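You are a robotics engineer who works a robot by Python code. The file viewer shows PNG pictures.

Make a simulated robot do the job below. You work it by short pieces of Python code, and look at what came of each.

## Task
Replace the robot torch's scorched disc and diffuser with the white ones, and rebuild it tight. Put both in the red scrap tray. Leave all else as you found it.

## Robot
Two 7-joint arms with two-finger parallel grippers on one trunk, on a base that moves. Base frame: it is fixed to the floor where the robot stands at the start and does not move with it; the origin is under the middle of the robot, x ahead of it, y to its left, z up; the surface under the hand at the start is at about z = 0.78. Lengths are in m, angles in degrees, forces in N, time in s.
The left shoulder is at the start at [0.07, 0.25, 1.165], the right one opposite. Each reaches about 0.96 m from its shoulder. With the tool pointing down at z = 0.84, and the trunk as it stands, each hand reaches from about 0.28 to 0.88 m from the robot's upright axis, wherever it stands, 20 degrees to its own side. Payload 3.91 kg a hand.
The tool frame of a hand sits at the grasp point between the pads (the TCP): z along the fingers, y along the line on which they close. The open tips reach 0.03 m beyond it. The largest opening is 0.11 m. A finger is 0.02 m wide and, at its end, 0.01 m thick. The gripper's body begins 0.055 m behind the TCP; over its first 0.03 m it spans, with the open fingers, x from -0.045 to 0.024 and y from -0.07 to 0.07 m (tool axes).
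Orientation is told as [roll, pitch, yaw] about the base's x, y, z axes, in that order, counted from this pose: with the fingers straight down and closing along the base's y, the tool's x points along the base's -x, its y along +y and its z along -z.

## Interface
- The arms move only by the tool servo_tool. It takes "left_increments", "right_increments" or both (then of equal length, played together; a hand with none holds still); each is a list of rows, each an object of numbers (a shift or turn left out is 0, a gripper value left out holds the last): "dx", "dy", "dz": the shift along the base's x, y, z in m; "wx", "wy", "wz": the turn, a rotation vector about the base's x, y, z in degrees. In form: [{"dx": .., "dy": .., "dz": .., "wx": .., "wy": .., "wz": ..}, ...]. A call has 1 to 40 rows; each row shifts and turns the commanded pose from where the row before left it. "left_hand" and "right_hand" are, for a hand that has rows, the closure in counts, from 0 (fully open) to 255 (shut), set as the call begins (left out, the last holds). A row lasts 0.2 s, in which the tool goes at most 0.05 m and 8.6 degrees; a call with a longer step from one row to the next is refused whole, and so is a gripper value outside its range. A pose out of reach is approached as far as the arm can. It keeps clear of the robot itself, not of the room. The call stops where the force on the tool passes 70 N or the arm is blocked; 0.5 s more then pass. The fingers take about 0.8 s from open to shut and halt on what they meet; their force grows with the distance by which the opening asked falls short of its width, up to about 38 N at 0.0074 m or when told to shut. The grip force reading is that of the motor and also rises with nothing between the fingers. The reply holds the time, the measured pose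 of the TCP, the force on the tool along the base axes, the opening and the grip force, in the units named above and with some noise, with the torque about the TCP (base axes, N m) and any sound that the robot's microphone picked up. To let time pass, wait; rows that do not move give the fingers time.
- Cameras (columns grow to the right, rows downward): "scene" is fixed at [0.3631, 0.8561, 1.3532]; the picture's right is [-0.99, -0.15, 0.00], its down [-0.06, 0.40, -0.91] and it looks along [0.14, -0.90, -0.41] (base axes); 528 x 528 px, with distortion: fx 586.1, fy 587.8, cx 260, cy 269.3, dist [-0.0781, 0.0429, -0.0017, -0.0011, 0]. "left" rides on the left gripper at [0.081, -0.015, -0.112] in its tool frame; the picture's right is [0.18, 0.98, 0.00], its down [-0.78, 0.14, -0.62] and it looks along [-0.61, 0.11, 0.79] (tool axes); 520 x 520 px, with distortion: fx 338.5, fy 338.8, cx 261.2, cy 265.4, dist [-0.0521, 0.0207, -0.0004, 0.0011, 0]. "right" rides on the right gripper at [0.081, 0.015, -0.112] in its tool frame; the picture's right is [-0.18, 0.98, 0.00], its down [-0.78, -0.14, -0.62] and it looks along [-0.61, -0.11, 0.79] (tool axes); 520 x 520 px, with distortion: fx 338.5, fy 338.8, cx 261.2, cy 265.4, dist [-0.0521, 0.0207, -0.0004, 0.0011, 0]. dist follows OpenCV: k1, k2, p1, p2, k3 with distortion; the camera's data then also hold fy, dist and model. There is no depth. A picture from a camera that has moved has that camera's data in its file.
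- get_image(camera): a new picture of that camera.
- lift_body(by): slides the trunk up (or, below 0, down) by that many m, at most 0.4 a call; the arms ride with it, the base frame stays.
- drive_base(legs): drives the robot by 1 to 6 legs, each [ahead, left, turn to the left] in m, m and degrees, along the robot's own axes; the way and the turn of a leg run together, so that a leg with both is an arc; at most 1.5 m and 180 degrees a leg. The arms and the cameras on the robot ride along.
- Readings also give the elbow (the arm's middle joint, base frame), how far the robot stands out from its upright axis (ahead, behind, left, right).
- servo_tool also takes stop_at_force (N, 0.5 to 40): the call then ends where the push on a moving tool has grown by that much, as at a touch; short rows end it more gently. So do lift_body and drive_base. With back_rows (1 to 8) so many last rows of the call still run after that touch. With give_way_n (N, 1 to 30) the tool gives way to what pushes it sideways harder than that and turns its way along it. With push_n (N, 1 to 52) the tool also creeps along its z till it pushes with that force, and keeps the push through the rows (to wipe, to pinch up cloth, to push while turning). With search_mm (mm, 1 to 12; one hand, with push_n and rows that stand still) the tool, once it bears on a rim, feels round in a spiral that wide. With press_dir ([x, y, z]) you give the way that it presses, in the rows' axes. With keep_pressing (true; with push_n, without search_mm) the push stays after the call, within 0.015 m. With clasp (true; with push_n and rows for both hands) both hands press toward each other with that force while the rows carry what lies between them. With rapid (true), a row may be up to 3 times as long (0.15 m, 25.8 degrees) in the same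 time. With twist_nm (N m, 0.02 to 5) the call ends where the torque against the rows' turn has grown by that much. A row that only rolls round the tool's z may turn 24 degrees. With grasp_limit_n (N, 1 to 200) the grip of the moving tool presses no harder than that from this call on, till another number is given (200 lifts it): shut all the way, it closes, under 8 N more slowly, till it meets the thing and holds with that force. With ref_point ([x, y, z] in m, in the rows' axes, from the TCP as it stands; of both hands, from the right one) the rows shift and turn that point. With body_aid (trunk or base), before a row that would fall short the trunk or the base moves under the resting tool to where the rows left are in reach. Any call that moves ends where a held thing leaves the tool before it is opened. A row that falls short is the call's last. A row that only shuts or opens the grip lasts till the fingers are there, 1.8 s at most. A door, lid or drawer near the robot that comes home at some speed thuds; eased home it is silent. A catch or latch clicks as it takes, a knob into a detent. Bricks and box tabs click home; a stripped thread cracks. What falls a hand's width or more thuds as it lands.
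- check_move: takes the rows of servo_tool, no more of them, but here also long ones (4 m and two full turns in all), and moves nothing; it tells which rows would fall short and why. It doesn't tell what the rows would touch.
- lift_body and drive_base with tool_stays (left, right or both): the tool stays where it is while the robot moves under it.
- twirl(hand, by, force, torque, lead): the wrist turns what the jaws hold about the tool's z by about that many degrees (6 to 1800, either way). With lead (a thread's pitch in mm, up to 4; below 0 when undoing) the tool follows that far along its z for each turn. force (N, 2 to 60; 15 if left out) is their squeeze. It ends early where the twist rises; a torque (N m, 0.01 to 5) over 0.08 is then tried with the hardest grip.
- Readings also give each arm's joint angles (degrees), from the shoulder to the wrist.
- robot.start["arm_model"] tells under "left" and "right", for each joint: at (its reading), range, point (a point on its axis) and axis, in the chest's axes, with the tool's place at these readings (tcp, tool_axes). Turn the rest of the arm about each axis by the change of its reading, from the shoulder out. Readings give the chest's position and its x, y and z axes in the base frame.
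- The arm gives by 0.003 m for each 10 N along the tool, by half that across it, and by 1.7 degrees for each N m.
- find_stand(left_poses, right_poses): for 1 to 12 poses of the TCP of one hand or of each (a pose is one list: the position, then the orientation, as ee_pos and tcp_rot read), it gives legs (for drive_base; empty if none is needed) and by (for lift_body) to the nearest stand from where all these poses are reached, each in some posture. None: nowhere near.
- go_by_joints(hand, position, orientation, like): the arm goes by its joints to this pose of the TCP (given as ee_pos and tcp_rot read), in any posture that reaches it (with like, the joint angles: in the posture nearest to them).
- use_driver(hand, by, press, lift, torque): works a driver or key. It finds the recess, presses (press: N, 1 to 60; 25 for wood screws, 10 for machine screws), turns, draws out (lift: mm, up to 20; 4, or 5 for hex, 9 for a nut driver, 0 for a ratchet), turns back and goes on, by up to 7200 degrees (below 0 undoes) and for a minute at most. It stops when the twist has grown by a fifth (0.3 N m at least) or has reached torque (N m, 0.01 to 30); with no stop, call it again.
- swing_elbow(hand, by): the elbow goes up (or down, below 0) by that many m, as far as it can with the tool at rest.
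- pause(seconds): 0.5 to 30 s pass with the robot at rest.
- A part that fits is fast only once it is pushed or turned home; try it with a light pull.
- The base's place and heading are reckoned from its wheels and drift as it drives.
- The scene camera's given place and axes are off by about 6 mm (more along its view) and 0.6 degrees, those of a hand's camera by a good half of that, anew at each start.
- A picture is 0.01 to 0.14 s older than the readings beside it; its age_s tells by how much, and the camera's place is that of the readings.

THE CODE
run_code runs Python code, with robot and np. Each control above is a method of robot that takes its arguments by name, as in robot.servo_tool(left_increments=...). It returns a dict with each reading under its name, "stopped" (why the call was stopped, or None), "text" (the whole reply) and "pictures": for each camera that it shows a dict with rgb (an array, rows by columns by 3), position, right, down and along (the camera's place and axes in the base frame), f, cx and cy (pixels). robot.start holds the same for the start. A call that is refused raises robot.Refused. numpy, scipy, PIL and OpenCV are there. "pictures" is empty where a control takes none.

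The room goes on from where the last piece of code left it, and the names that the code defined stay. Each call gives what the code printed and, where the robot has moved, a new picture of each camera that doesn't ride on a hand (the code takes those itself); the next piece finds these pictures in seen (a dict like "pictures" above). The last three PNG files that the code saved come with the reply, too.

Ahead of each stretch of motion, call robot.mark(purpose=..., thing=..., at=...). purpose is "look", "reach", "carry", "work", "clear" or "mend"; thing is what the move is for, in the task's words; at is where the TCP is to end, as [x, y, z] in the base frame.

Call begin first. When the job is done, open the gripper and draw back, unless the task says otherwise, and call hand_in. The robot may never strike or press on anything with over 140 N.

Request:
begin()

```text
The code runs in /workdir/runs/start0.
t: 0.0
left_ee_pos: [0.6432, 0.0582, 1.2647]
left_tcp_rot: [0.1, 0.1, 0.0]
left_contact_force: [-0.2, -0.3, -0.1]
left_ft_torque: [0.0, -0.03, 0.0]
left_gripper_width: 0.11
left_finger_force: 0.0
left_joint angles: [108.6, 14.3, -74.3, 66.7, 99.6, -115.2, 57.1]
left_elbow: [0.4414, 0.3327, 1.2939]
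right_ee_pos: [0.4225, -0.4451, 1.2175]
right_tcp_rot: [0.2, 0.1, 0.0]
right_contact_force: [0.2, -0.5, 0.4]
right_ft_torque: [0.02, -0.01, -0.03]
right_gripper_width: 0.1097
right_finger_force: 0.0
right_joint angles: [-0.4, 116.2, 21.6, 111.7, -57.8, 97.8, -150.8]
right_elbow: [0.09, -0.6073, 1.3502]
trunk travel left (down, up): [-0.6, 0.34]
robot x, y, heading: [0.0006, -0.0031, -0.1]
stands out: [0.698, 0.29, 0.411, 0.693]
chest position: [0.0048, -0.003, 1.1643]
chest axes: [[1.0, 0.0, -0.0034], [0.0, 1.0, 0.0014], [0.0034, -0.0014, 1.0]]
at 0 s; pictures: scene
```

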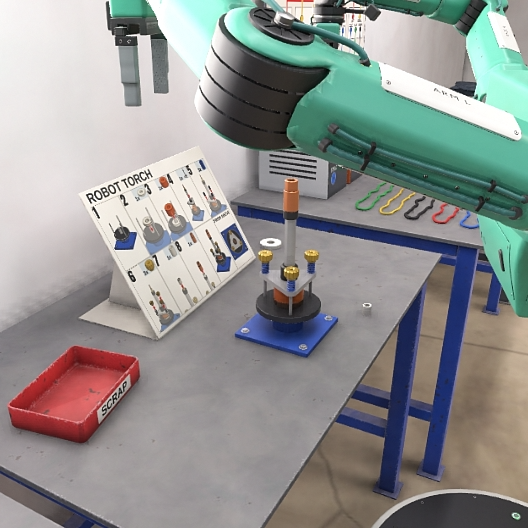

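```python
from PIL import Image
import cv2, json
print(robot.start.keys())
def save(p,name,scale=1,crop=None):
    im=Image.fromarray(np.asarray(p['rgb']).astype(np.uint8))
    if crop: im=im.crop(crop)
    if scale!=1: im=im.resize((int(im.width*scale),int(im.height*scale)),Image.LANCZOS)
    im.save(name)
P={}
for c in ['scene','left','right']:
    r=robot.get_image(camera=c)
    P[c]=r['pictures'][c]
    print(c,{k:v for k,v in P[c].items() if k!='rgb'})
save(P['scene'],'s.png',4,(60,130,360,380))
save(P['left'],'l.png',2)
save(P['right'],'r.png',2)
print(robot.start['arm_model'])
```

```text
dict_keys(['stopped', 'text', 't', 'left_ee_pos', 'left_tcp_rot', 'left_contact_force', 'left_ft_torque', 'left_gripper_width', 'left_finger_force', 'left_joint angles', 'left_elbow', 'right_ee_pos', 'right_tcp_rot', 'right_contact_force', 'right_ft_torque', 'right_gripper_width', 'right_finger_force', 'right_joint angles', 'right_elbow', 'trunk travel left (down, up)', 'robot x, y, heading', 'stands out', 'chest position', 'chest axes', 'pictures', 'arm_model'])
scene {'position': array([0.3631, 0.8561, 1.3532]), 'right': array([-0.9887, -0.1499,  0.    ]), 'down': array([-0.0611,  0.4033, -0.913 ]), 'along': array([ 0.1368, -0.9027, -0.4079]), 'f': 586.1, 'cx': 260.0, 'cy': 269.3, 'fy': 587.8, 'dist': array([-0.0781,  0.0429, -0.0017, -0.0011,  0.    ]), 'model': 'radial', 'age_s': 0.019}
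left {'position': array([0.5612, 0.0457, 1.3767]), 'right': array([-1.794e-01,  9.838e-01, -1.000e-04]), 'down': array([0.7757, 0.1415, 0.615 ]), 'along': array([ 0.6051,  0.1102, -0.7885]), 'f': 338.5, 'cx': 261.2, 'cy': 265.4, 'fy': 338.8, 'dist': array([-0.0521,  0.0207, -0.0004,  0.0011,  0.    ]), 'model': 'radial', 'age_s': 0.038}
right {'position': array([ 0.3398, -0.4298,  1.3296]), 'right': array([1.781e-01, 9.840e-01, 3.000e-04]), 'down': array([ 0.7773, -0.1409,  0.6131]), 'along': array([ 0.6034, -0.109 , -0.79  ]), 'f': 338.5, 'cx': 261.2, 'cy': 265.4, 'fy': 338.8, 'dist': array([-0.0521,  0.0207, -0.0004,  0.0011,  0.    ]), 'model': 'radial', 'age_s': 0.04}
{'left': {'at': [108.59, 14.29, -74.27, 66.72, 99.59, -115.23, 57.13], 'range': [[-66.0, 170.0], [-23.0, 147.0], [-147.0, 147.0], [2.0, 144.0], [-164.0, 164.0], [-115.0, 115.0], [-172.0, 172.0]], 'point': [[0.066, 0.1761, 0.0003], [0.066, 0.2517, 0.0002], [0.1761, 0.2813, 0.0376], [0.4357, 0.3319, 0.1316], [0.5094, 0.254, 0.1856], [0.6324, 0.0632, 0.294], [0.6327, 0.0631, 0.239]], 'axis': [[0.0, -1.0, 0.0014], [-0.322, 0.0014, 0.9467], [-0.9174, -0.2473, -0.3117], [0.3733, -0.264, -0.8893], [-0.489, 0.7586, -0.4305], [-0.8395, -0.5433, -0.0038], [-0.0058, 0.0018, 1.0]], 'slides': [False, False, False, False, False, False, False], 'tcp': [0.6335, 0.0628, 0.104], 'tool_axes': [[-1.0, -0.0008, -0.0058], [-0.0008, 1.0, -0.0018], [0.0058, -0.0018, -1.0]]}, 'right': {'at': [-0.4, 116.18, 21.63, 111.72, -57.75, 97.83, -150.81], 'range': [[-66.0, 170.0], [-23.0, 147.0], [-147.0, 147.0], [2.0, 144.0], [-164.0, 164.0], [-115.0, 115.0], [-172.0, 172.0]], 'point': [[0.066, -0.1727, 0.0008], [0.066, -0.2483, 0.0009], [0.0662, -0.3559, 0.054], [0.0852, -0.6038, 0.1844], [0.1945, -0.562, 0.2117], [0.4119, -0.4404, 0.247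], [0.4122, -0.4405, 0.192]], 'axis': [[0.0, -1.0, 0.0014], [-1.0, 0.0, 0.0036], [0.0016, -0.8968, 0.4425], [-0.3657, 0.4113, 0.8349], [0.8641, 0.4834, 0.1403], [-0.4877, 0.873, -0.0046], [0.0059, -0.0019, -1.0]], 'slides': [False, False, False, False, False, False, False], 'tcp': [0.413, -0.4407, 0.057], 'tool_axes': [[-1.0, 0.0, -0.0059], [0.0, 1.0, -0.0019], [0.0059, -0.0019, -1.0]]}}
at 0 s; pictures: s.png, l.png, r.png
```

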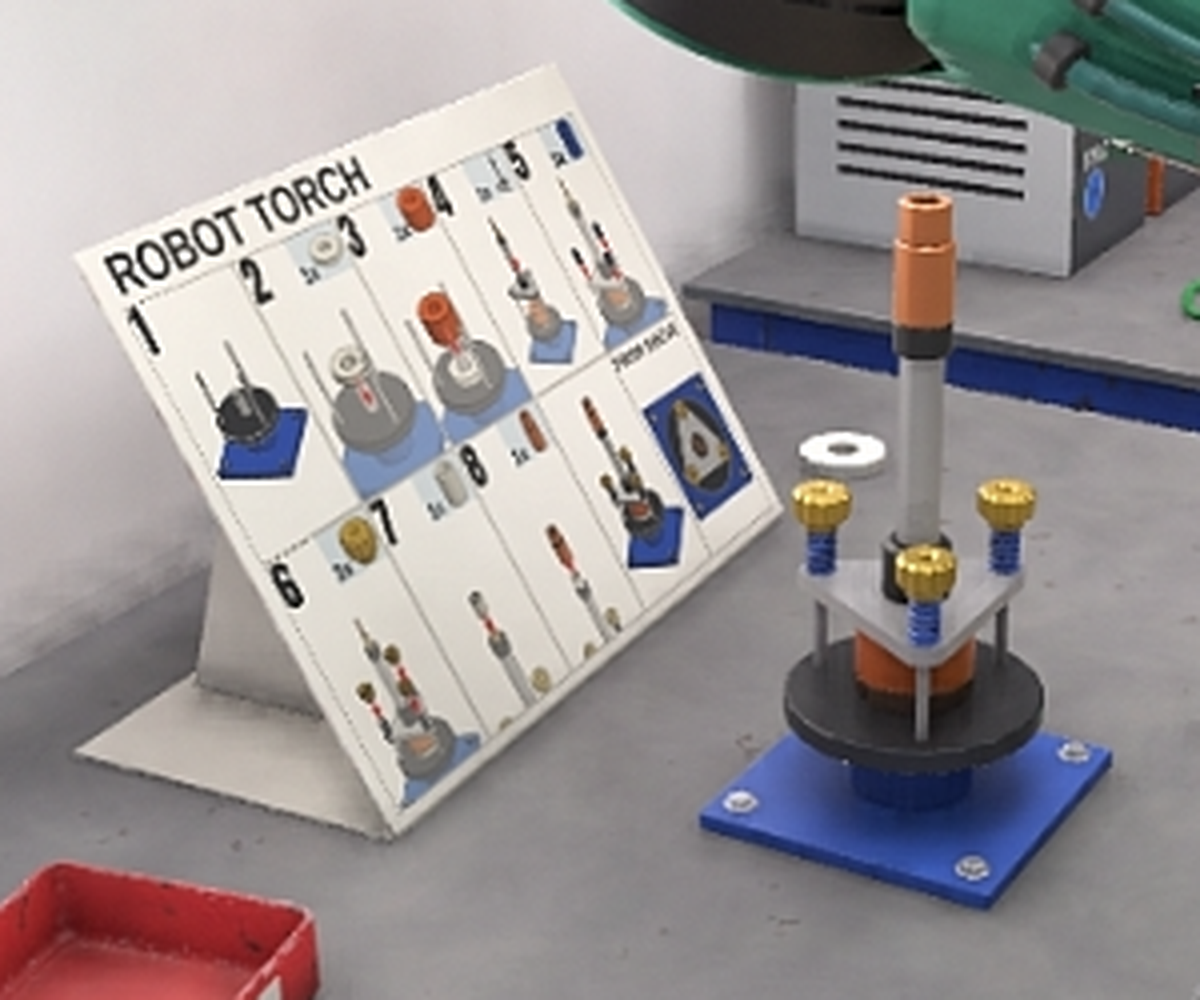

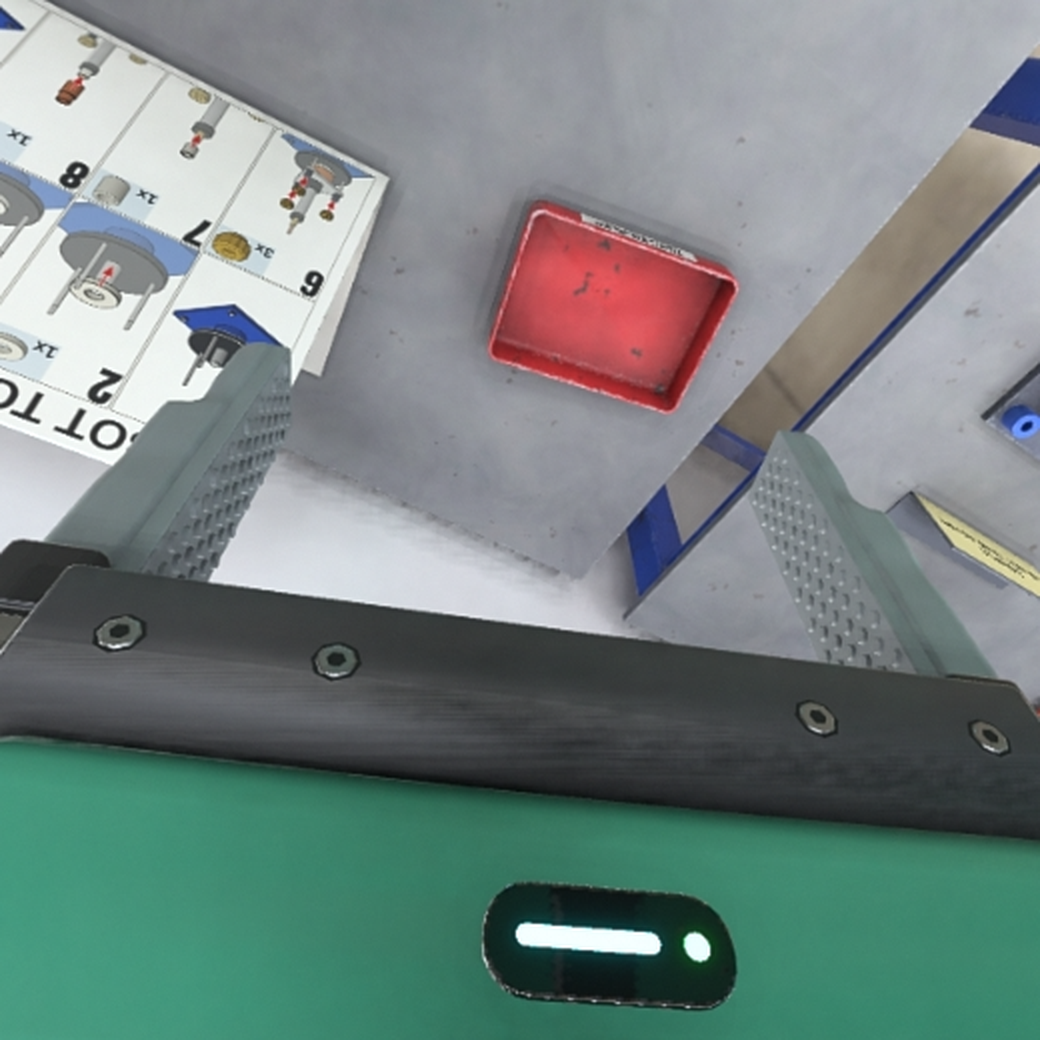

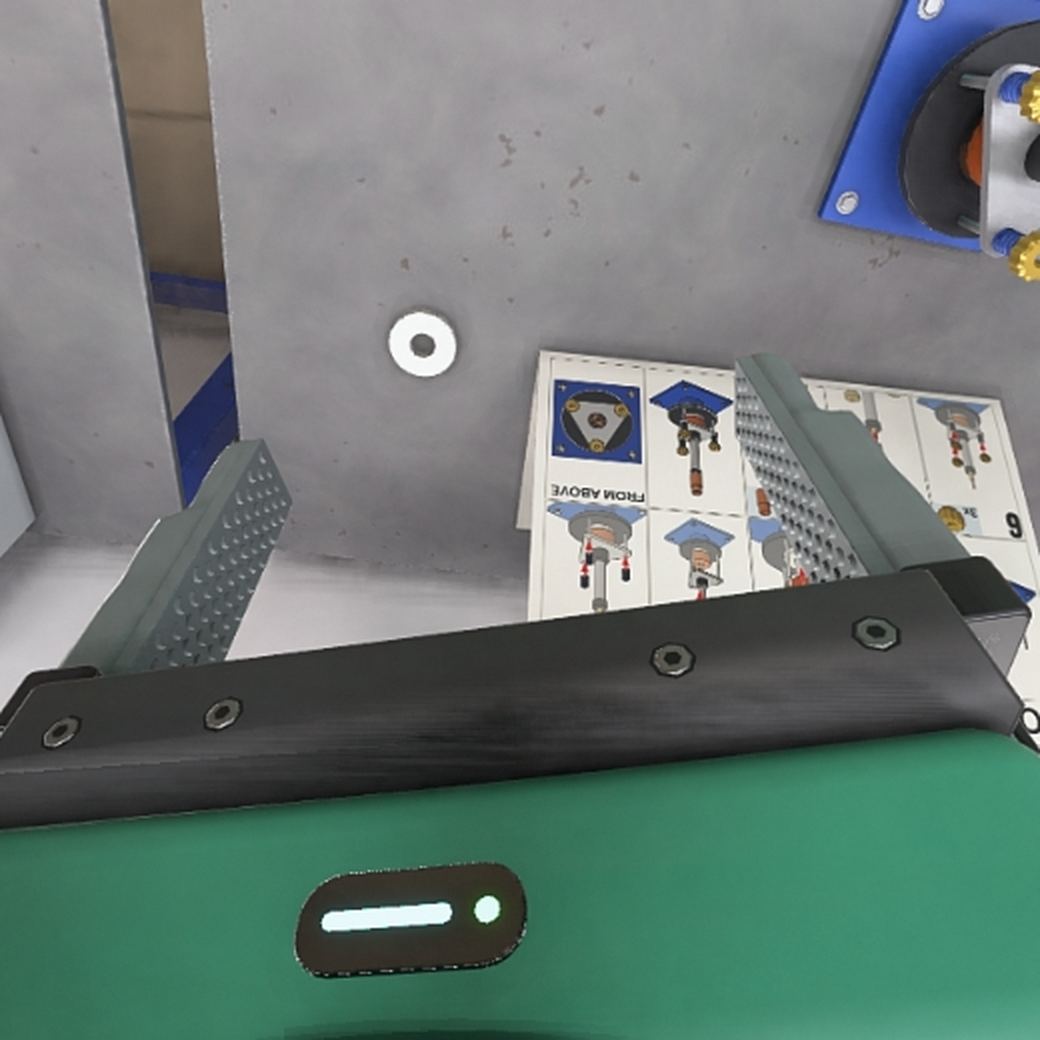

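```python
def K(p): return np.array([[p['f'],0,p['cx']],[0,p.get('fy',p['f']),p['cy']],[0,0,1.]])
def Rm(p):
    R=np.array([p['right'],p['down'],p['along']],float)
    u,s,vt=np.linalg.svd(R); return u@vt
def ray(p,u,v):
    n=cv2.undistortPoints(np.array([[[u,v]]],float),K(p),np.array(p['dist'],float))[0,0]
    d=Rm(p).T@np.array([n[0],n[1],1.]); return np.array(p['position'],float),d/np.linalg.norm(d)
def onz(p,u,v,z):
    o,d=ray(p,u,v); return o+d*(z-o[2])/d[2]
def proj(p,X):
    X=np.atleast_2d(np.array(X,float)); Xc=(X-np.array(p['position']))@Rm(p).T
    return cv2.projectPoints(Xc,np.zeros(3),np.zeros(3),K(p),np.array(p['dist'],float))[0][:,0,:]
def tri(obs):
    A=np.zeros((3,3));b=np.zeros(3);rs=[]
    for p,u,v in obs:
        o,d=ray(p,u,v);M=np.eye(3)-np.outer(d,d);A+=M;b+=M@o;rs.append((o,M))
    X=np.linalg.solve(A,b)
    return X,[round(float(np.linalg.norm(M@(X-o))),4) for o,M in rs]
np.set_printoptions(precision=4,suppress=True)
def avg(c,n=6):
    ps=[robot.get_image(camera=c)['pictures'][c] for i in range(n)]
    p=dict(ps[0]); p['rgb']=np.mean([q['rgb'].astype(float) for q in ps],0).round().astype(np.uint8)
    for k in ['position','right','down','along']: p[k]=np.mean([q[k] for q in ps],0)
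    return p
S0=avg('scene');L0=avg('left');R0=avg('right')
print('disc',tri([(S0,270.4,242.2),(R0,211,172)]))
print('bolt',tri([(S0,60+740/4-.5,130+801/4-.5),(R0,847/2,202/2)]))
for uv in [(60+740/4,130+801/4),(60+972/4,130+867/4),(60+1074/4,130+751/4),(367,312),(270.4,244)]:
    print(uv,onz(S0,*uv,0.785))
for uv in [(847/2,202/2),(930/2,7/2),(211,172)]:
    print(uv,onz(R0,*uv,0.785))
save(S0,'s.png',6,(220,165,400,365))
im=Image.fromarray(L0['rgb']).crop((0,0,210,240)).rotate(180).resize((1050,1200),Image.LANCZOS);im.save('l.png')
im=Image.fromarray(R0['rgb']).crop((250,160,520,330)).rotate(180).resize((1350,850),Image.LANCZOS);im.save('r.png')
```

```text
disc (array([ 0.5454, -0.551 ,  0.7947]), [0.0039, 0.0039])
bolt (array([ 0.5308, -0.1872,  0.7359]), [0.0239, 0.0239])
(245.0, 330.25) [ 0.5392 -0.1125  0.785 ]
(303.0, 346.75) [ 0.4233 -0.0689  0.785 ]
(328.5, 317.75) [ 0.3819 -0.1865  0.785 ]
(367, 312) [ 0.3046 -0.2224  0.785 ]
(270.4, 244) [ 0.551  -0.5662  0.785 ]
(423.5, 101.0) [ 0.4923 -0.2101  0.785 ]
(465.0, 3.5) [ 0.3802 -0.1688  0.785 ]
(211, 172) [ 0.5449 -0.5528  0.785 ]
at 0 s; pictures: s.png, l.png, r.png
```

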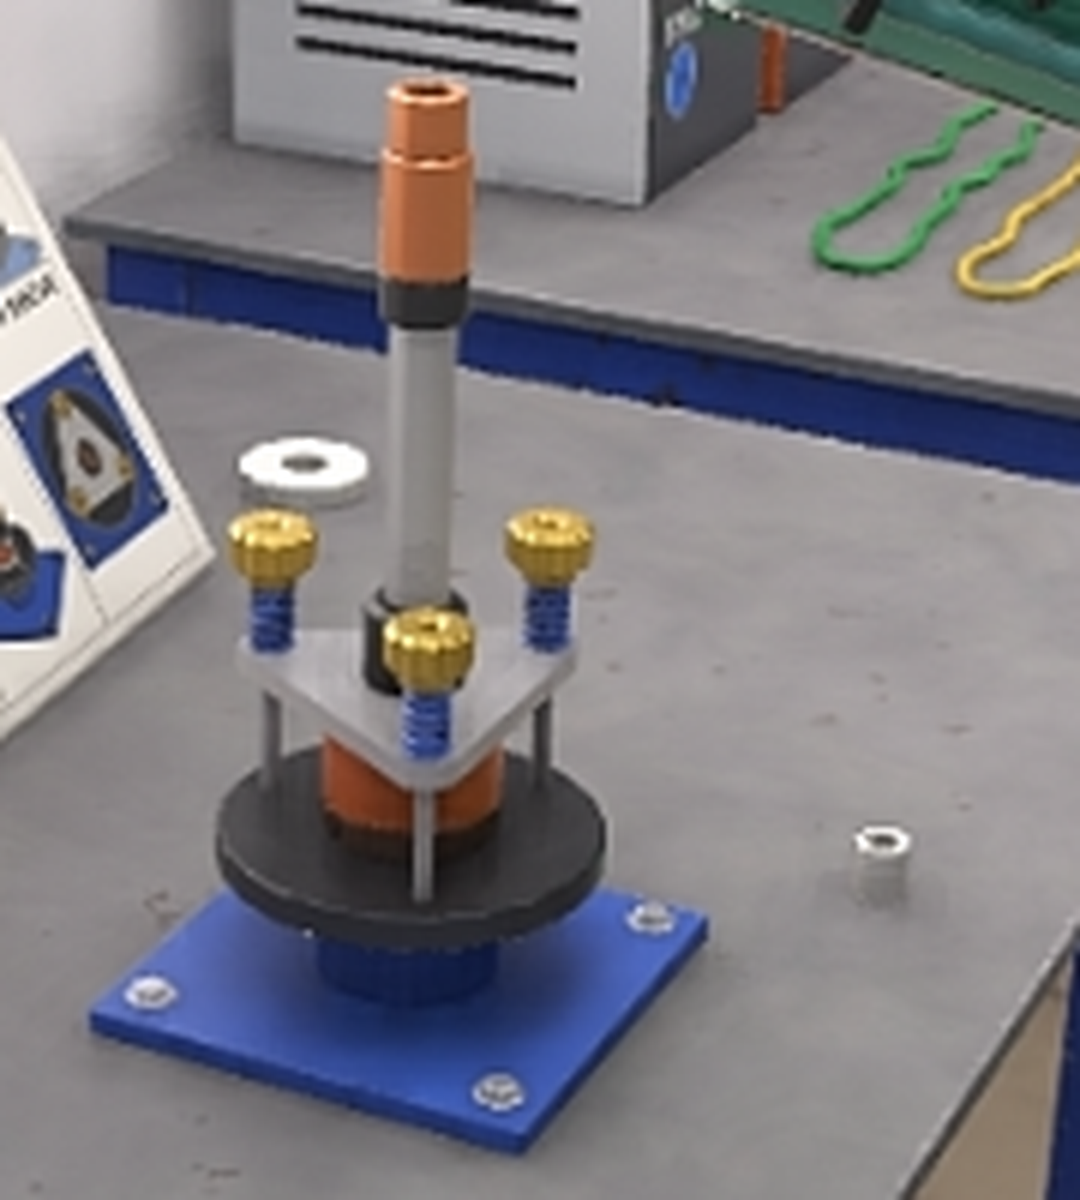

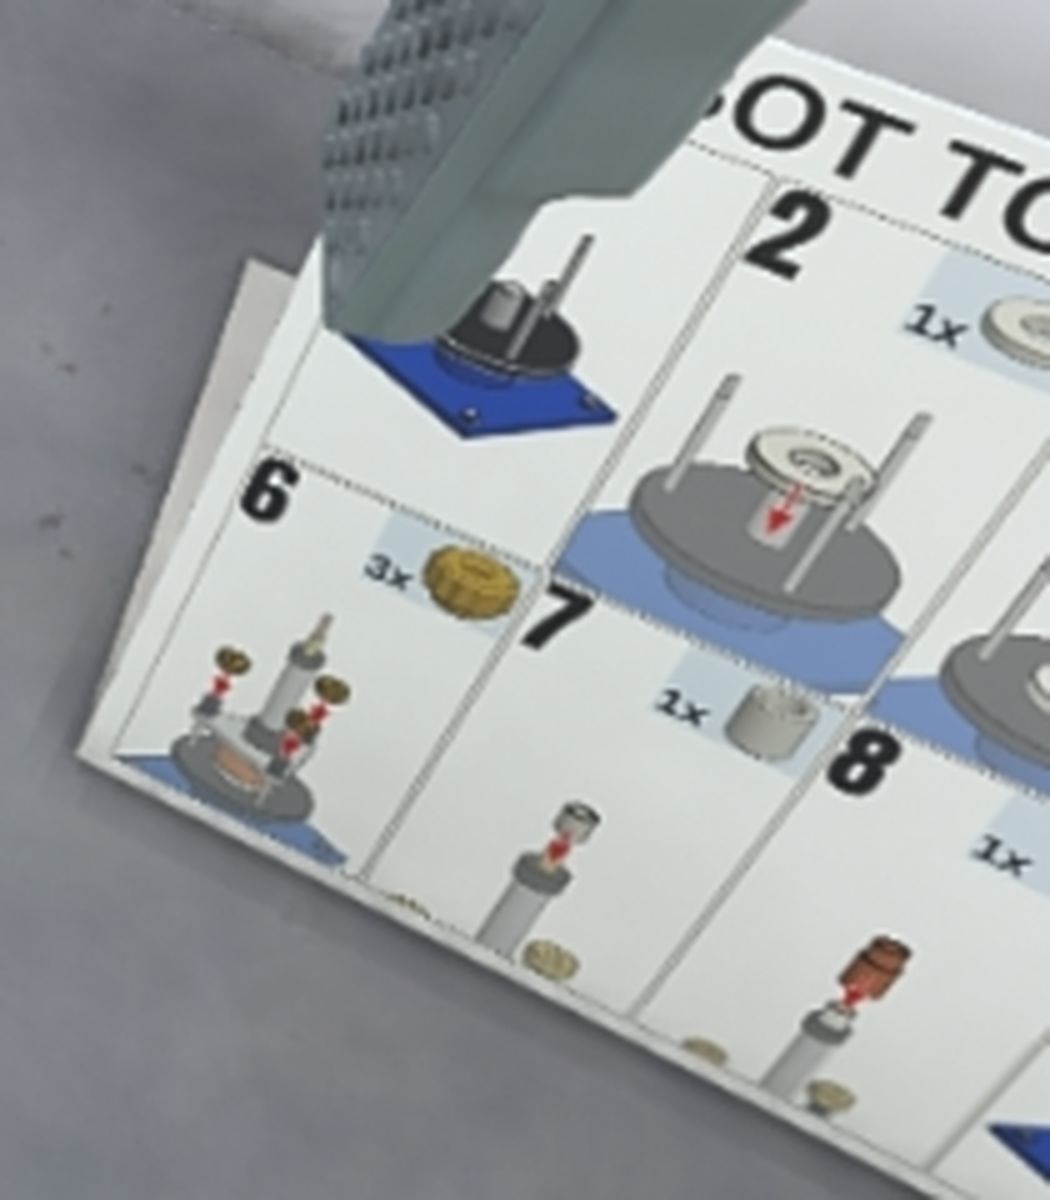

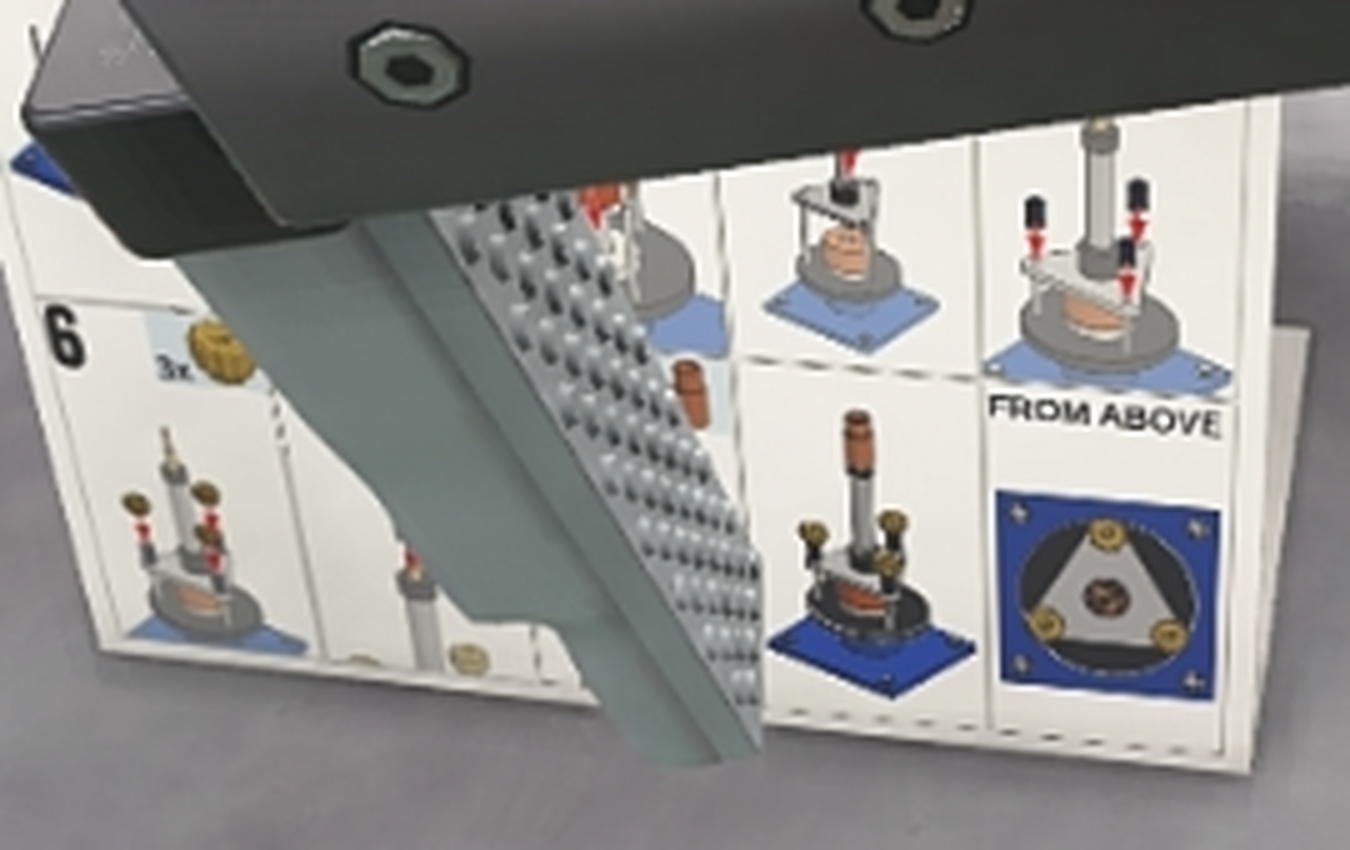

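```python
def c6(X,Y): return (220+(X+.5)/6-.5,165+(Y+.5)/6-.5)
print('bolt',tri([(S0,*c6(650,915)),(R0,464.8,3.3)]))
save(R0,'r.png',6,(400,0,520,160))
save(S0,'s.png',5,(80,0,400,160))
def atxy(p,u,v,xy):
    o,d=ray(p,u,v); t=np.dot(np.array(xy)-o[:2],d[:2])/np.dot(d[:2],d[:2]); return o+t*d
b=[onz(S0,*c6(*q),0.79) for q in [(151,990),(498,1088),(650,915)]]
print(b, (b[0]+b[2])/2)
C=((b[0]+b[2])/2)[:2]
for n,q in dict(noztop=(428,90),nozstep=(427,150),nozbot=(425,272),collarbot=(423,315),hubtop=(416,605),hubbot=(415,675),flange=(412,835)).items():
    print(n,atxy(S0,*c6(*q),C))
for z in [0.92,0.93,0.94]:
    n=np.array([onz(S0,*c6(*q),z) for q in [(273,522),(550,520),(430,622)]]); print(z,n,n.mean(0),np.linalg.norm(n-n.mean(0),axis=1))
print('tray',[onz(L0,u/2,v/2,0.81) for u,v in [(535,203),(738,277),(675,412),(490,355)]])
print('tray',[onz(S0,u,v,0.81) for u,v in [(76,346),(139,358),(84,424),(9,405)]])
print('chart',onz(S0,158,339,.78),onz(S0,256,258,.78),onz(R0,270,175,.78),onz(L0,195,88,.78))
print('table',[onz(S0,u,v,0.78) for u,v in [(441,255),(270,520),(0,463),(235,215)]])
```

```text
bolt (array([ 0.3811, -0.1731,  0.7936]), [0.0018, 0.0018])
[array([ 0.5386, -0.1064,  0.79  ]), array([ 0.4238, -0.0636,  0.79  ]), array([ 0.383 , -0.1799,  0.79  ])] [ 0.4608 -0.1432  0.79  ]
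noztop [ 0.4596 -0.1433  1.0773]
nozstep [ 0.4596 -0.1433  1.0592]
nozbot [ 0.4594 -0.1433  1.0216]
collarbot [ 0.4597 -0.1433  1.0081]
hubtop [ 0.4599 -0.1433  0.9132]
hubbot [ 0.4598 -0.1433  0.8892]
flange [ 0.4596 -0.1433  0.8328]
0.92 [[ 0.5113 -0.1873  0.92  ]
 [ 0.4226 -0.2024  0.92  ]
 [ 0.4529 -0.1157  0.92  ]] [ 0.4622 -0.1685  0.92  ] [0.0525 0.0522 0.0536]
0.93 [[ 0.5078 -0.1632  0.93  ]
 [ 0.4212 -0.178   0.93  ]
 [ 0.4508 -0.0933  0.93  ]] [ 0.46   -0.1448  0.93  ] [0.0513 0.051  0.0523]
0.94 [[ 0.5044 -0.1391  0.94  ]
 [ 0.4199 -0.1536  0.94  ]
 [ 0.4487 -0.0708  0.94  ]] [ 0.4577 -0.1212  0.94  ] [0.0501 0.0498 0.0511]
tray [array([0.6769, 0.0765, 0.81  ]), array([0.702 , 0.2527, 0.81  ]), array([0.8317, 0.2402, 0.81  ]), array([0.8072, 0.0613, 0.81  ])]
tray [array([0.8173, 0.0312, 0.81  ]), array([0.6937, 0.0506, 0.81  ]), array([0.714 , 0.2309, 0.81  ]), array([0.8453, 0.2081, 0.81  ])]
chart [ 0.6984 -0.0632  0.78  ] [ 0.5757 -0.4793  0.78  ] [ 0.5702 -0.4561  0.78  ] [ 0.6835 -0.0402  0.78  ]
table [array([ 0.1112, -0.5695,  0.78  ]), array([0.4295, 0.3348, 0.78  ]), array([0.8146, 0.2963, 0.78  ]), array([ 0.6902, -0.7978,  0.78  ])]
at 0 s; pictures: r.png, s.png
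```

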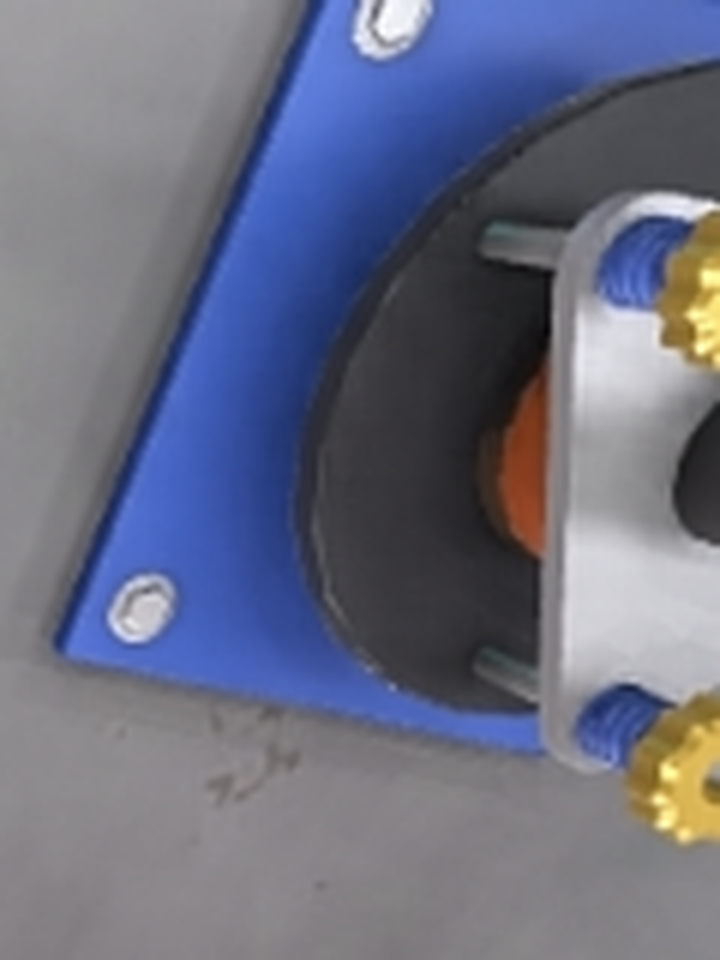

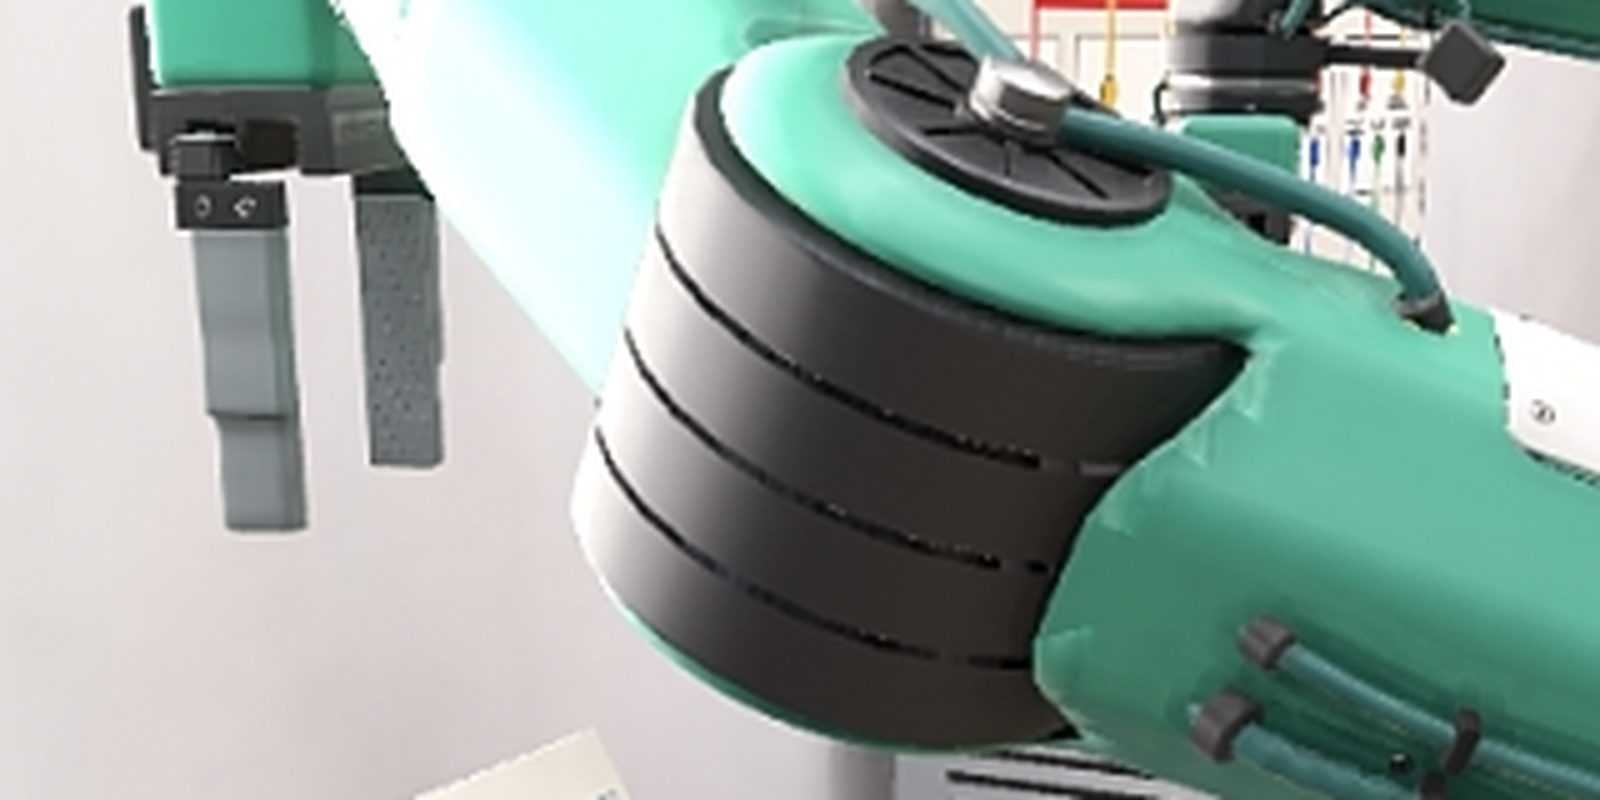

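```python
from scipy.spatial.transform import Rotation as Rot
from scipy.optimize import least_squares
AM=robot.start['arm_model']
R_home=np.diag([-1.,1,-1])
def rpy2R(rpy): return Rot.from_euler('xyz',rpy,degrees=True).as_matrix()@R_home
def R2rpy(R): return Rot.from_matrix(R@R_home.T).as_euler('xyz',degrees=True)
def fk(h,q,chest=np.array([0.0048,-0.003,1.1643]),allp=False):
    m=AM[h]; R=np.eye(3); t=np.zeros(3); pts=[]
    for i in range(7):
        a=np.array(m['axis'][i]);a/=np.linalg.norm(a);p=np.array(m['point'][i])
        pts.append(R@p+t+chest)
        th=np.radians(q[i]-m['at'][i]);Kx=np.array([[0,-a[2],a[1]],[a[2],0,-a[0]],[-a[1],a[0],0]])
        Ri=np.eye(3)+np.sin(th)*Kx+(1-np.cos(th))*Kx@Kx
        t=t+R@(p-Ri@p); R=R@Ri
    X=R@np.array(m['tcp'])+t+chest; Rt=R@np.array(m['tool_axes']).T
    return (X,Rt,np.array(pts)) if allp else (X,Rt)
def ik(h,X,R,q0,lift=0,reg=1e-5,margin=4):
    rg=np.array(AM[h]['range']);ch=np.array([0.0048,-0.003,1.1643+lift])
    q0=np.clip(q0,rg[:,0]+margin+.01,rg[:,1]-margin-.01)
    def f(q):
        x,r=fk(h,q,ch); return np.r_[x-X,0.2*Rot.from_matrix(r@R.T).as_rotvec(),reg*(q-q0)]
    s=least_squares(f,q0,bounds=(rg[:,0]+margin,rg[:,1]-margin),x_scale=30,max_nfev=60)
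    return s.x,np.linalg.norm(s.fun[:6])
def Rz(a): return Rot.from_euler('z',a,degrees=True).as_matrix()
def Ry(a): return Rot.from_euler('y',a,degrees=True).as_matrix()
# yaw 0: camera on the robot's side(-x). lean>0: tool's top leans away from the camera side; lean<0: toward the camera side
def Rtool(yaw,lean=0): return Rz(yaw)@Ry(lean)@R_home
print(Rtool(0,30))
NUT0={'A':np.array([0.509,-0.160,0.925]),'B':np.array([0.422,-0.174,0.925]),'C':np.array([0.452,-0.089,0.925])}
Cc=np.mean(list(NUT0.values()),0)
rng=np.random.default_rng(0)
import time
def sweep(h,n,lean,lift,ths):
    out=np.degrees(np.arctan2(*(NUT0[n]-Cc)[[1,0]]))
    yaw0=out if lean>0 else out+180
    res=''
    rg=np.array(AM[h]['range']); q=np.array(AM[h]['at'])
    for th in ths:
        R=Rtool(yaw0+th,lean);X=NUT0[n]-R[:,2]*0.022
        ok=False
        for k in range(4):
            qq,e=ik(h,X,R,q if k==0 else rng.uniform(rg[:,0],rg[:,1]),lift)
            if e<1e-3: ok=True;q=qq;break
        res+='#' if ok else '.'
    return res
t=time.time()
ths=range(-90,91,30)
for lift in [0,0.25]:
  for n in 'ABC':
    print(lift,n,[(h,sweep(h,n,30,lift,ths)) for h in ['left','right']])
print(time.time()-t)
```

```text
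[[-0.866  0.    -0.5  ]
 [ 0.     1.     0.   ]
 [ 0.5    0.    -0.866]]
0 A [('left', '#.#####'), ('right', '##.####')]
0 B [('left', '####..#'), ('right', '#...###')]
0 C [('left', '####...'), ('right', '..#####')]
0.25 A [('left', '....###'), ('right', '#######')]
0.25 B [('left', '####...'), ('right', '#######')]
0.25 C [('left', '#######'), ('right', '#######')]
29.240633487701416
at 0 s; pictures: none, as the robot has not moved
```

```python
ST=dict(robot.start)
def pose(h,r=None):
    r=r or ST
    return np.array(r[h+'_ee_pos'],float),rpy2R(r[h+'_tcp_rot'])
def row(X0,R0_,X1,R1):
    d=X1-X0;w=Rot.from_matrix(R1@R0_.T).as_rotvec(degrees=True)
    return dict(dx=float(d[0]),dy=float(d[1]),dz=float(d[2]),wx=float(w[0]),wy=float(w[1]),wz=float(w[2]))
def chk(h,poses,dz=0):
    X,R=pose(h);rows=[]
    for X1,R1 in poses:
        X1=X1-np.array([0,0,dz]);rows.append(row(X,R,X1,R1));X,R=X1,R1
    return robot.check_move(**{h+'_increments':rows})
def outang(n): return np.degrees(np.arctan2(*(NUT0[n]-Cc)[[1,0]]))
def nutpose(n,th,lean,dz=0):
    yaw0=outang(n) if lean>0 else outang(n)+180
    R=Rtool(yaw0+th,lean);return NUT0[n]-R[:,2]*0.024+np.array([0,0,dz]),R
t=time.time()
r=chk('right',[(np.array([.46,-.14,1.2]),Rtool(0))]+[nutpose('A',th,35) for th in [0,-25,-50,-75,-50,-25,0,25,50,75]],0.2)
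print(r, time.time()-t)
```

```text
{'stopped': None, 'text': 'right hand would fall short: row 2, 3, 4, 5, 6, 7, 8, 9, 10, 11 (row 2: joint 1, 2 at its end (1 is at the shoulder); short by 0.186 m and 29.0 degrees; another posture of the arm reaches the last pose; with body_aid the robot looks for a place from which the rows are in reach)', 'right hand would fall short': 'row 2, 3, 4, 5, 6, 7, 8, 9, 10, 11 (row 2: joint 1, 2 at its end (1 is at the shoulder); short by 0.186 m and 29.0 degrees; another posture of the arm reaches the last pose; with body_aid the robot looks for a place from which the rows are in reach)', 'pictures': {}} 0.4273264408111572
at 0 s; pictures: scene
```

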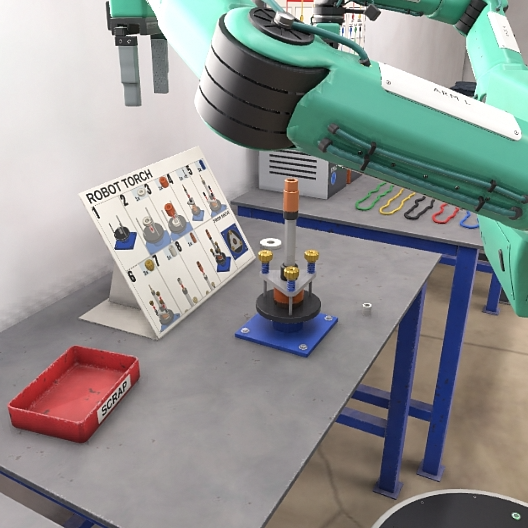

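```python
AX={h:np.array([np.array(a)/np.linalg.norm(a) for a in AM[h]['axis']]) for h in AM}
PT={h:np.array(AM[h]['point']) for h in AM}
AT={h:np.array(AM[h]['at']) for h in AM}
RG={h:np.array(AM[h]['range']) for h in AM}
def skew(a): return np.array([[0,-a[2],a[1]],[a[2],0,-a[0]],[-a[1],a[0],0]])
KX={h:[skew(a) for a in AX[h]] for h in AM};KX2={h:[k@k for k in KX[h]] for h in AM}
TA={h:Rot.from_matrix(np.array(AM[h]['tool_axes']).T).as_matrix() for h in AM}
I3=np.eye(3)
def fkj(h,q,lift=0):
    R=I3;t=np.array([0.0048,-0.003,1.1643+lift]);ps=np.zeros((7,3));ax=np.zeros((7,3))
    th=np.radians(q-AT[h]);s=np.sin(th);c=1-np.cos(th)
    for i in range(7):
        p=PT[h][i];ps[i]=R@p+t;ax[i]=R@AX[h][i]
        Ri=I3+s[i]*KX[h][i]+c[i]*KX2[h][i]
        t=t+R@(p-Ri@p);R=R@Ri
    X=R@np.array(AM[h]['tcp'])+t
    return X,R@TA[h],np.vstack([np.cross(ax,X-ps).T,0.3*ax.T]),ps
def logR(R):
    w=np.array([R[2,1]-R[1,2],R[0,2]-R[2,0],R[1,0]-R[0,1]])/2;s=np.linalg.norm(w);c=(np.trace(R)-1)/2
    return w*(np.arctan2(s,c)/s) if s>1e-9 else w
def margin(h,q): return np.min(np.minimum(q-RG[h][:,0],RG[h][:,1]-q))
def ik2(h,X,R,q,lift=0,it=40,null=True):
    q=np.array(q,float);lo,hi=RG[h].T
    for k in range(it):
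        x,r,J,_=fkj(h,q,lift);e=np.r_[X-x,0.3*logR(R@r.T)]
        Jp=J.T@np.linalg.inv(J@J.T+1e-4*np.eye(6));dq=Jp@e
        if null and k<it-4:
            g=np.exp(-(q-lo)/12)-np.exp(-(hi-q)/12)
            dq+=(np.eye(7)-Jp@J)@g*0.15
        m=np.abs(dq).max()
        if m>0.4: dq*=0.4/m
        q=np.clip(q+np.degrees(dq),lo,hi)
    x,r,J,_=fkj(h,q,lift)
    return q,np.linalg.norm(np.r_[X-x,0.3*logR(R@r.T)])
def families(h,n,lean,lift,N=12):
    sols=[]
    for k in range(N):
        q,e=ik2(h,*nutpose(n,0,lean),rng.uniform(*RG[h].T),lift,60)
        if e<1e-3 and not any(np.abs(q-s).max()<40 for s in sols): sols.append(q)
    out=[]
    for q0 in sols:
        lim=[];ez=9
        for sg in (-1,1):
            q=q0;last=0
            for th in range(10,101,10):
                qn,e=ik2(h,*nutpose(n,sg*th,lean),q,lift,12)
                if e>1e-3 or margin(h,qn)<3 or np.abs(qn-q).max()>35: break
                q=qn;last=sg*th
            lim.append(last)
        out.append((lim[1]-lim[0],lim,q0.round().astype(int).tolist(),fkj(h,q0,lift)[3][3].round(2).tolist()))
    return sorted(out,reverse=True)
t=time.time()
for lift in [0.1,0.22,0.33]:
  for n in 'ABC':
    for h in ['right','left']:
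      for lean in [32,-35]:
        f=families(h,n,lean,lift)
        print(lift,n,h,lean,f[:2])
print(time.time()-t)
```

```text
0.1 A right 32 [(180, [-80, 100], [70, 38, -85, 91, 105, -92, 73], [0.38, -0.48, 1.16]), (180, [-100, 80], [73, 38, -89, 91, -73, 90, -107], [0.38, -0.48, 1.17])]
0.1 A right -35 [(180, [-80, 100], [70, 38, -85, 89, -72, 93, 72], [0.38, -0.48, 1.15]), (180, [-100, 80], [75, 38, -93, 89, 112, -89, -110], [0.39, -0.48, 1.18])]
0.1 A left 32 [(110, [-10, 100], [81, -17, -105, 46, 114, -99, 42], [0.44, 0.11, 1.2]), (110, [-10, 100], [79, -17, -102, 46, -70, 101, -138], [0.44, 0.11, 1.19])]
0.1 A left -35 [(100, [0, 100], [81, -19, -109, 42, -61, 101, 39], [0.44, 0.1, 1.2]), (100, [0, 100], [79, -19, -103, 42, 113, -103, -140], [0.44, 0.1, 1.19])]
0.1 B right 32 [(110, [-10, 100], [81, 61, -114, 139, -146, 52, 56], [0.28, -0.59, 1.22]), (110, [-10, 100], [7, 44, -30, 139, -142, 81, 14], [0.13, -0.52, 0.98])]
0.1 B right -35 [(100, [0, 100], [80, 63, -115, 139, 29, -49, 58], [0.27, -0.6, 1.22]), (100, [0, 100], [-6, 17, -8, 139, 30, -95, -13], [0.05, -0.36, 0.88])]
0.1 B left 32 [(100, [-100, 0], [84, -20, -109, 88, 69, -101, -29], [0.44, 0.09, 1.22]), (100, [-100, 0], [82, -20, -108, 88, -112, 102, 150], [0.44, 0.09, 1.21])]
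0.1 B left -35 [(100, [-100, 0], [82, -21, -109, 87, 66, -104, 151], [0.43, 0.09, 1.21]), (0, [0, 0], [83, -22, -110, 87, -112, 103, -29], [0.43, 0.08, 1.22])]
0.1 C right 32 [(200, [-100, 100], [97, 8, -123, 109, 87, -90, 0], [0.47, -0.29, 1.3])]
0.1 C right -35 [(200, [-100, 100], [98, 5, -124, 108, -92, 90, 1], [0.47, -0.27, 1.31])]
0.1 C left 32 [(200, [-100, 100], [86, 21, -111, 114, -116, 41, 23], [0.45, 0.37, 1.23]), (200, [-100, 100], [44, 19, -66, 114, -128, 78, -2], [0.34, 0.36, 0.99])]
0.1 C left -35 [(200, [-100, 100], [66, 25, -90, 114, 59, -55, 11], [0.41, 0.4, 1.11]), (180, [-100, 80], [26, 10, -47, 114, 42, -90, -18], [0.26, 0.3, 0.91])]
0.22 A right 32 [(190, [-90, 100], [71, 33, -103, 81, 109, -77, 63], [0.4, -0.45, 1.27]), (170, [-100, 70], [83, 28, -125, 81, -55, 65, -123], [0.43, -0.43, 1.33])]
0.22 A right -35 [(200, [-100, 100], [52, 32, -72, 78, -89, 95, 64], [0.35, -0.45, 1.17]), (180, [-80, 100], [82, 28, -123, 78, -53, 68, 55], [0.43, -0.42, 1.32])]
0.22 A left 32 []
0.22 A left -35 []
0.22 B right 32 [(130, [-100, 30], [75, 52, -127, 126, 12, -43, -108], [0.32, -0.56, 1.31]), (110, [-80, 30], [31, 58, -75, 126, 25, -52, -143], [0.19, -0.58, 1.19])]
0.22 B right -35 [(200, [-100, 100], [-17, 11, -6, 126, 25, -77, -27], [-0.02, -0.33, 1.0]), (180, [-80, 100], [54, 59, -104, 126, 15, -44, 57], [0.25, -0.58, 1.25])]
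0.22 B left 32 [(110, [-100, 10], [62, -18, -109, 77, 47, -102, -36], [0.4, 0.1, 1.21]), (110, [-100, 10], [62, -18, -109, 77, -133, 102, 144], [0.4, 0.1, 1.21])]
0.22 B left -35 [(100, [-100, 0], [64, -20, -113, 76, -131, 102, -34], [0.4, 0.09, 1.22]), (100, [-100, 0], [60, -19, -109, 76, 43, -105, 143], [0.39, 0.1, 1.19])]
0.22 C right 32 [(200, [-100, 100], [75, 10, -117, 99, 68, -96, -3], [0.45, -0.31, 1.28]), (100, [0, 100], [2, -19, -25, 99, -50, -112, -90], [0.1, -0.12, 1.01])]
0.22 C right -35 [(180, [-100, 80], [80, 6, -124, 97, -107, 93, 0], [0.46, -0.28, 1.3]), (100, [0, 100], [62, 13, -102, 97, 54, -111, 170], [0.42, -0.33, 1.2])]
0.22 C left 32 [(200, [-100, 100], [51, 23, -89, 103, -129, 53, 2], [0.37, 0.38, 1.15]), (140, [-100, 40], [15, 6, -44, 103, 33, -82, 149], [0.19, 0.28, 1.0])]
0.22 C left -35 [(200, [-100, 100], [10, 3, -37, 104, 31, -82, -38], [0.16, 0.26, 0.99]), (110, [-100, 10], [16, 9, -45, 104, -144, 77, 150], [0.19, 0.3, 1.01])]
0.33 A right 32 [(200, [-100, 100], [64, 25, -109, 65, 111, -69, 53], [0.4, -0.41, 1.33]), (160, [-100, 60], [66, 25, -113, 65, -66, 68, -127], [0.41, -0.4, 1.34])]
0.33 A right -35 [(200, [-100, 100], [39, 22, -58, 62, -106, 96, 52], [0.32, -0.38, 1.21]), (190, [-90, 100], [65, 24, -112, 62, -63, 70, 50], [0.41, -0.4, 1.33])]
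0.33 A left 32 []
0.33 A left -35 []
0.33 B right 32 [(140, [-100, 40], [46, 51, -106, 111, 8, -38, -119], [0.26, -0.55, 1.31]), (130, [-30, 100], [-18, 8, -7, 111, 23, -65, 145], [-0.03, -0.3, 1.11])]
0.33 B right -35 [(200, [-100, 100], [-18, 15, -12, 111, 27, -58, -29], [-0.03, -0.35, 1.12]), (140, [-100, 40], [52, 50, -115, 111, -2, -36, 74], [0.28, -0.55, 1.32])]
0.33 B left 32 [(100, [-100, 0], [50, -20, -112, 61, -144, 93, 139], [0.35, 0.09, 1.25]), (100, [-100, 0], [31, -17, -85, 61, 2, -99, -60], [0.27, 0.11, 1.17])]
0.33 B left -35 [(100, [-100, 0], [18, -21, -68, 60, -24, -97, 108], [0.19, 0.09, 1.15])]
0.33 C right 32 [(130, [-30, 100], [4, -10, -31, 84, -36, -104, -73], [0.12, -0.17, 1.11]), (100, [-30, 70], [2, -13, -27, 84, 138, 101, 104], [0.11, -0.15, 1.11])]
0.33 C right -35 [(170, [-100, 70], [59, 8, -113, 83, -127, 97, -10], [0.41, -0.29, 1.28]), (100, [0, 100], [20, 5, -58, 83, -7, -114, 130], [0.22, -0.27, 1.12])]
0.33 C left 32 [(140, [-100, 40], [7, 1, -36, 89, 27, -71, 133], [0.13, 0.24, 1.1]), (120, [-100, 20], [18, 12, -55, 89, -143, 62, -31], [0.2, 0.31, 1.12])]
0.33 C left -35 [(110, [-10, 100], [64, 15, -121, 89, 44, -22, 24], [0.42, 0.33, 1.31]), (110, [-100, 10], [15, 11, -50, 89, -142, 61, 144], [0.18, 0.31, 1.11])]
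24.333225965499878
at 0 s; pictures: none, as the robot has not moved
```

```python
LIFT=0.22
Xt=np.array([0.46,-0.14,1.17])
q,e=ik2('right',Xt,Rtool(0),[70,35,-100,100,80,-80,30],LIFT,80)
print(q.round(),e,fkj('right',q,LIFT)[3][3])
LOG=[]
def upd(r,show=True):
    global ST
    ST={**ST,**{k:v for k,v in r.items() if k not in('pictures',)}}
    LOG.append({k:v for k,v in r.items() if k!='pictures'})
    return r
def brief(h,r=None):
    r=r or ST
    print(h[0].upper(),'t',r.get('t'),'X',r[h+'_ee_pos'],'rpy',r[h+'_tcp_rot'],'F',r[h+'_contact_force'],'T',r[h+'_ft_torque'],'w',r[h+'_gripper_width'],'gf',r[h+'_finger_force'],'q',np.round(r[h+'_joint angles']).astype(int).tolist(),'STOP:'+str(r['stopped']) if r.get('stopped') else '')
robot.mark(purpose='reach',thing='nozzle of the torch',at=Xt.tolist())
r=upd(robot.lift_body(by=LIFT));print(r['text'])
r=upd(robot.go_by_joints(hand='right',position=Xt.tolist(),orientation=[0,0,0],like=q.tolist()));print(r['text'])
R1=avg('right');S1=avg('scene')
save(R1,'r.png',2);save(R1,'r2.png',4,(130,0,400,270))
```

```text
[  95.   41. -100.  123.   90.  -82.   81.] 1.0812651239926234e-15 [ 0.3843 -0.4992  1.4116]
t: 3.2
left_ee_pos: [0.6425, 0.058, 1.4835]
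left_tcp_rot: [0.1, 0.1, 0.0]
left_contact_force: [-0.6, 0.6, -0.5]
left_ft_torque: [0.03, 0.01, -0.03]
left_gripper_width: 0.11
left_finger_force: 0.0
left_joint angles: [108.6, 14.3, -74.4, 66.7, 99.7, -115.2, 57.2]
left_elbow: [0.4394, 0.3298, 1.5159]
right_ee_pos: [0.4214, -0.4455, 1.4358]
right_tcp_rot: [0.2, 0.1, 0.0]
right_contact_force: [0.9, -0.1, 0.1]
right_ft_torque: [-0.01, 0.01, 0.03]
right_gripper_width: 0.1097
right_finger_force: 0.1
right_joint angles: [-0.3, 116.1, 21.5, 111.8, -57.8, 97.8, -150.9]
right_elbow: [0.0894, -0.6042, 1.5664]
trunk travel left (down, up): [-0.82, 0.12]
robot x, y, heading: [0.0006, -0.0031, -0.1]
stands out: [0.699, 0.29, 0.411, 0.693]
chest position: [0.0053, -0.0021, 1.3853]
chest axes: [[1.0, 0.0, -0.0037], [0.0, 1.0, 0.0016], [0.0037, -0.0016, 1.0]]
t: 9.0
left_ee_pos: [0.6434, 0.0599, 1.4832]
left_tcp_rot: [0.1, 0.1, 0.0]
left_contact_force: [0.1, -0.4, -0.2]
left_ft_torque: [0.01, -0.02, -0.04]
left_gripper_width: 0.11
left_finger_force: 0.0
left_joint angles: [108.8, 14.1, -73.9, 66.6, 99.6, -115.7, 57.3]
left_elbow: [0.4402, 0.3303, 1.5127]
right_ee_pos: [0.4601, -0.1408, 1.171]
right_tcp_rot: [0.0, 0.1, 0.1]
right_contact_force: [0.4, -0.4, -0.3]
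right_ft_torque: [-0.01, 0.0, -0.02]
right_gripper_width: 0.1097
right_finger_force: 0.1
right_joint angles: [94.0, 41.5, -97.8, 123.4, 89.6, -84.1, 81.5]
right_elbow: [0.3835, -0.4982, 1.4015]
trunk travel left (down, up): [-0.82, 0.12]
robot x, y, heading: [0.0006, -0.0031, -0.1]
stands out: [0.699, 0.29, 0.411, 0.574]
chest position: [0.0055, -0.001, 1.3817]
chest axes: [[1.0, 0.0, -0.0043], [0.0, 1.0, 0.0006], [0.0043, -0.0006, 1.0]]
at 9 s; pictures: scene, r.png, r2.png
```

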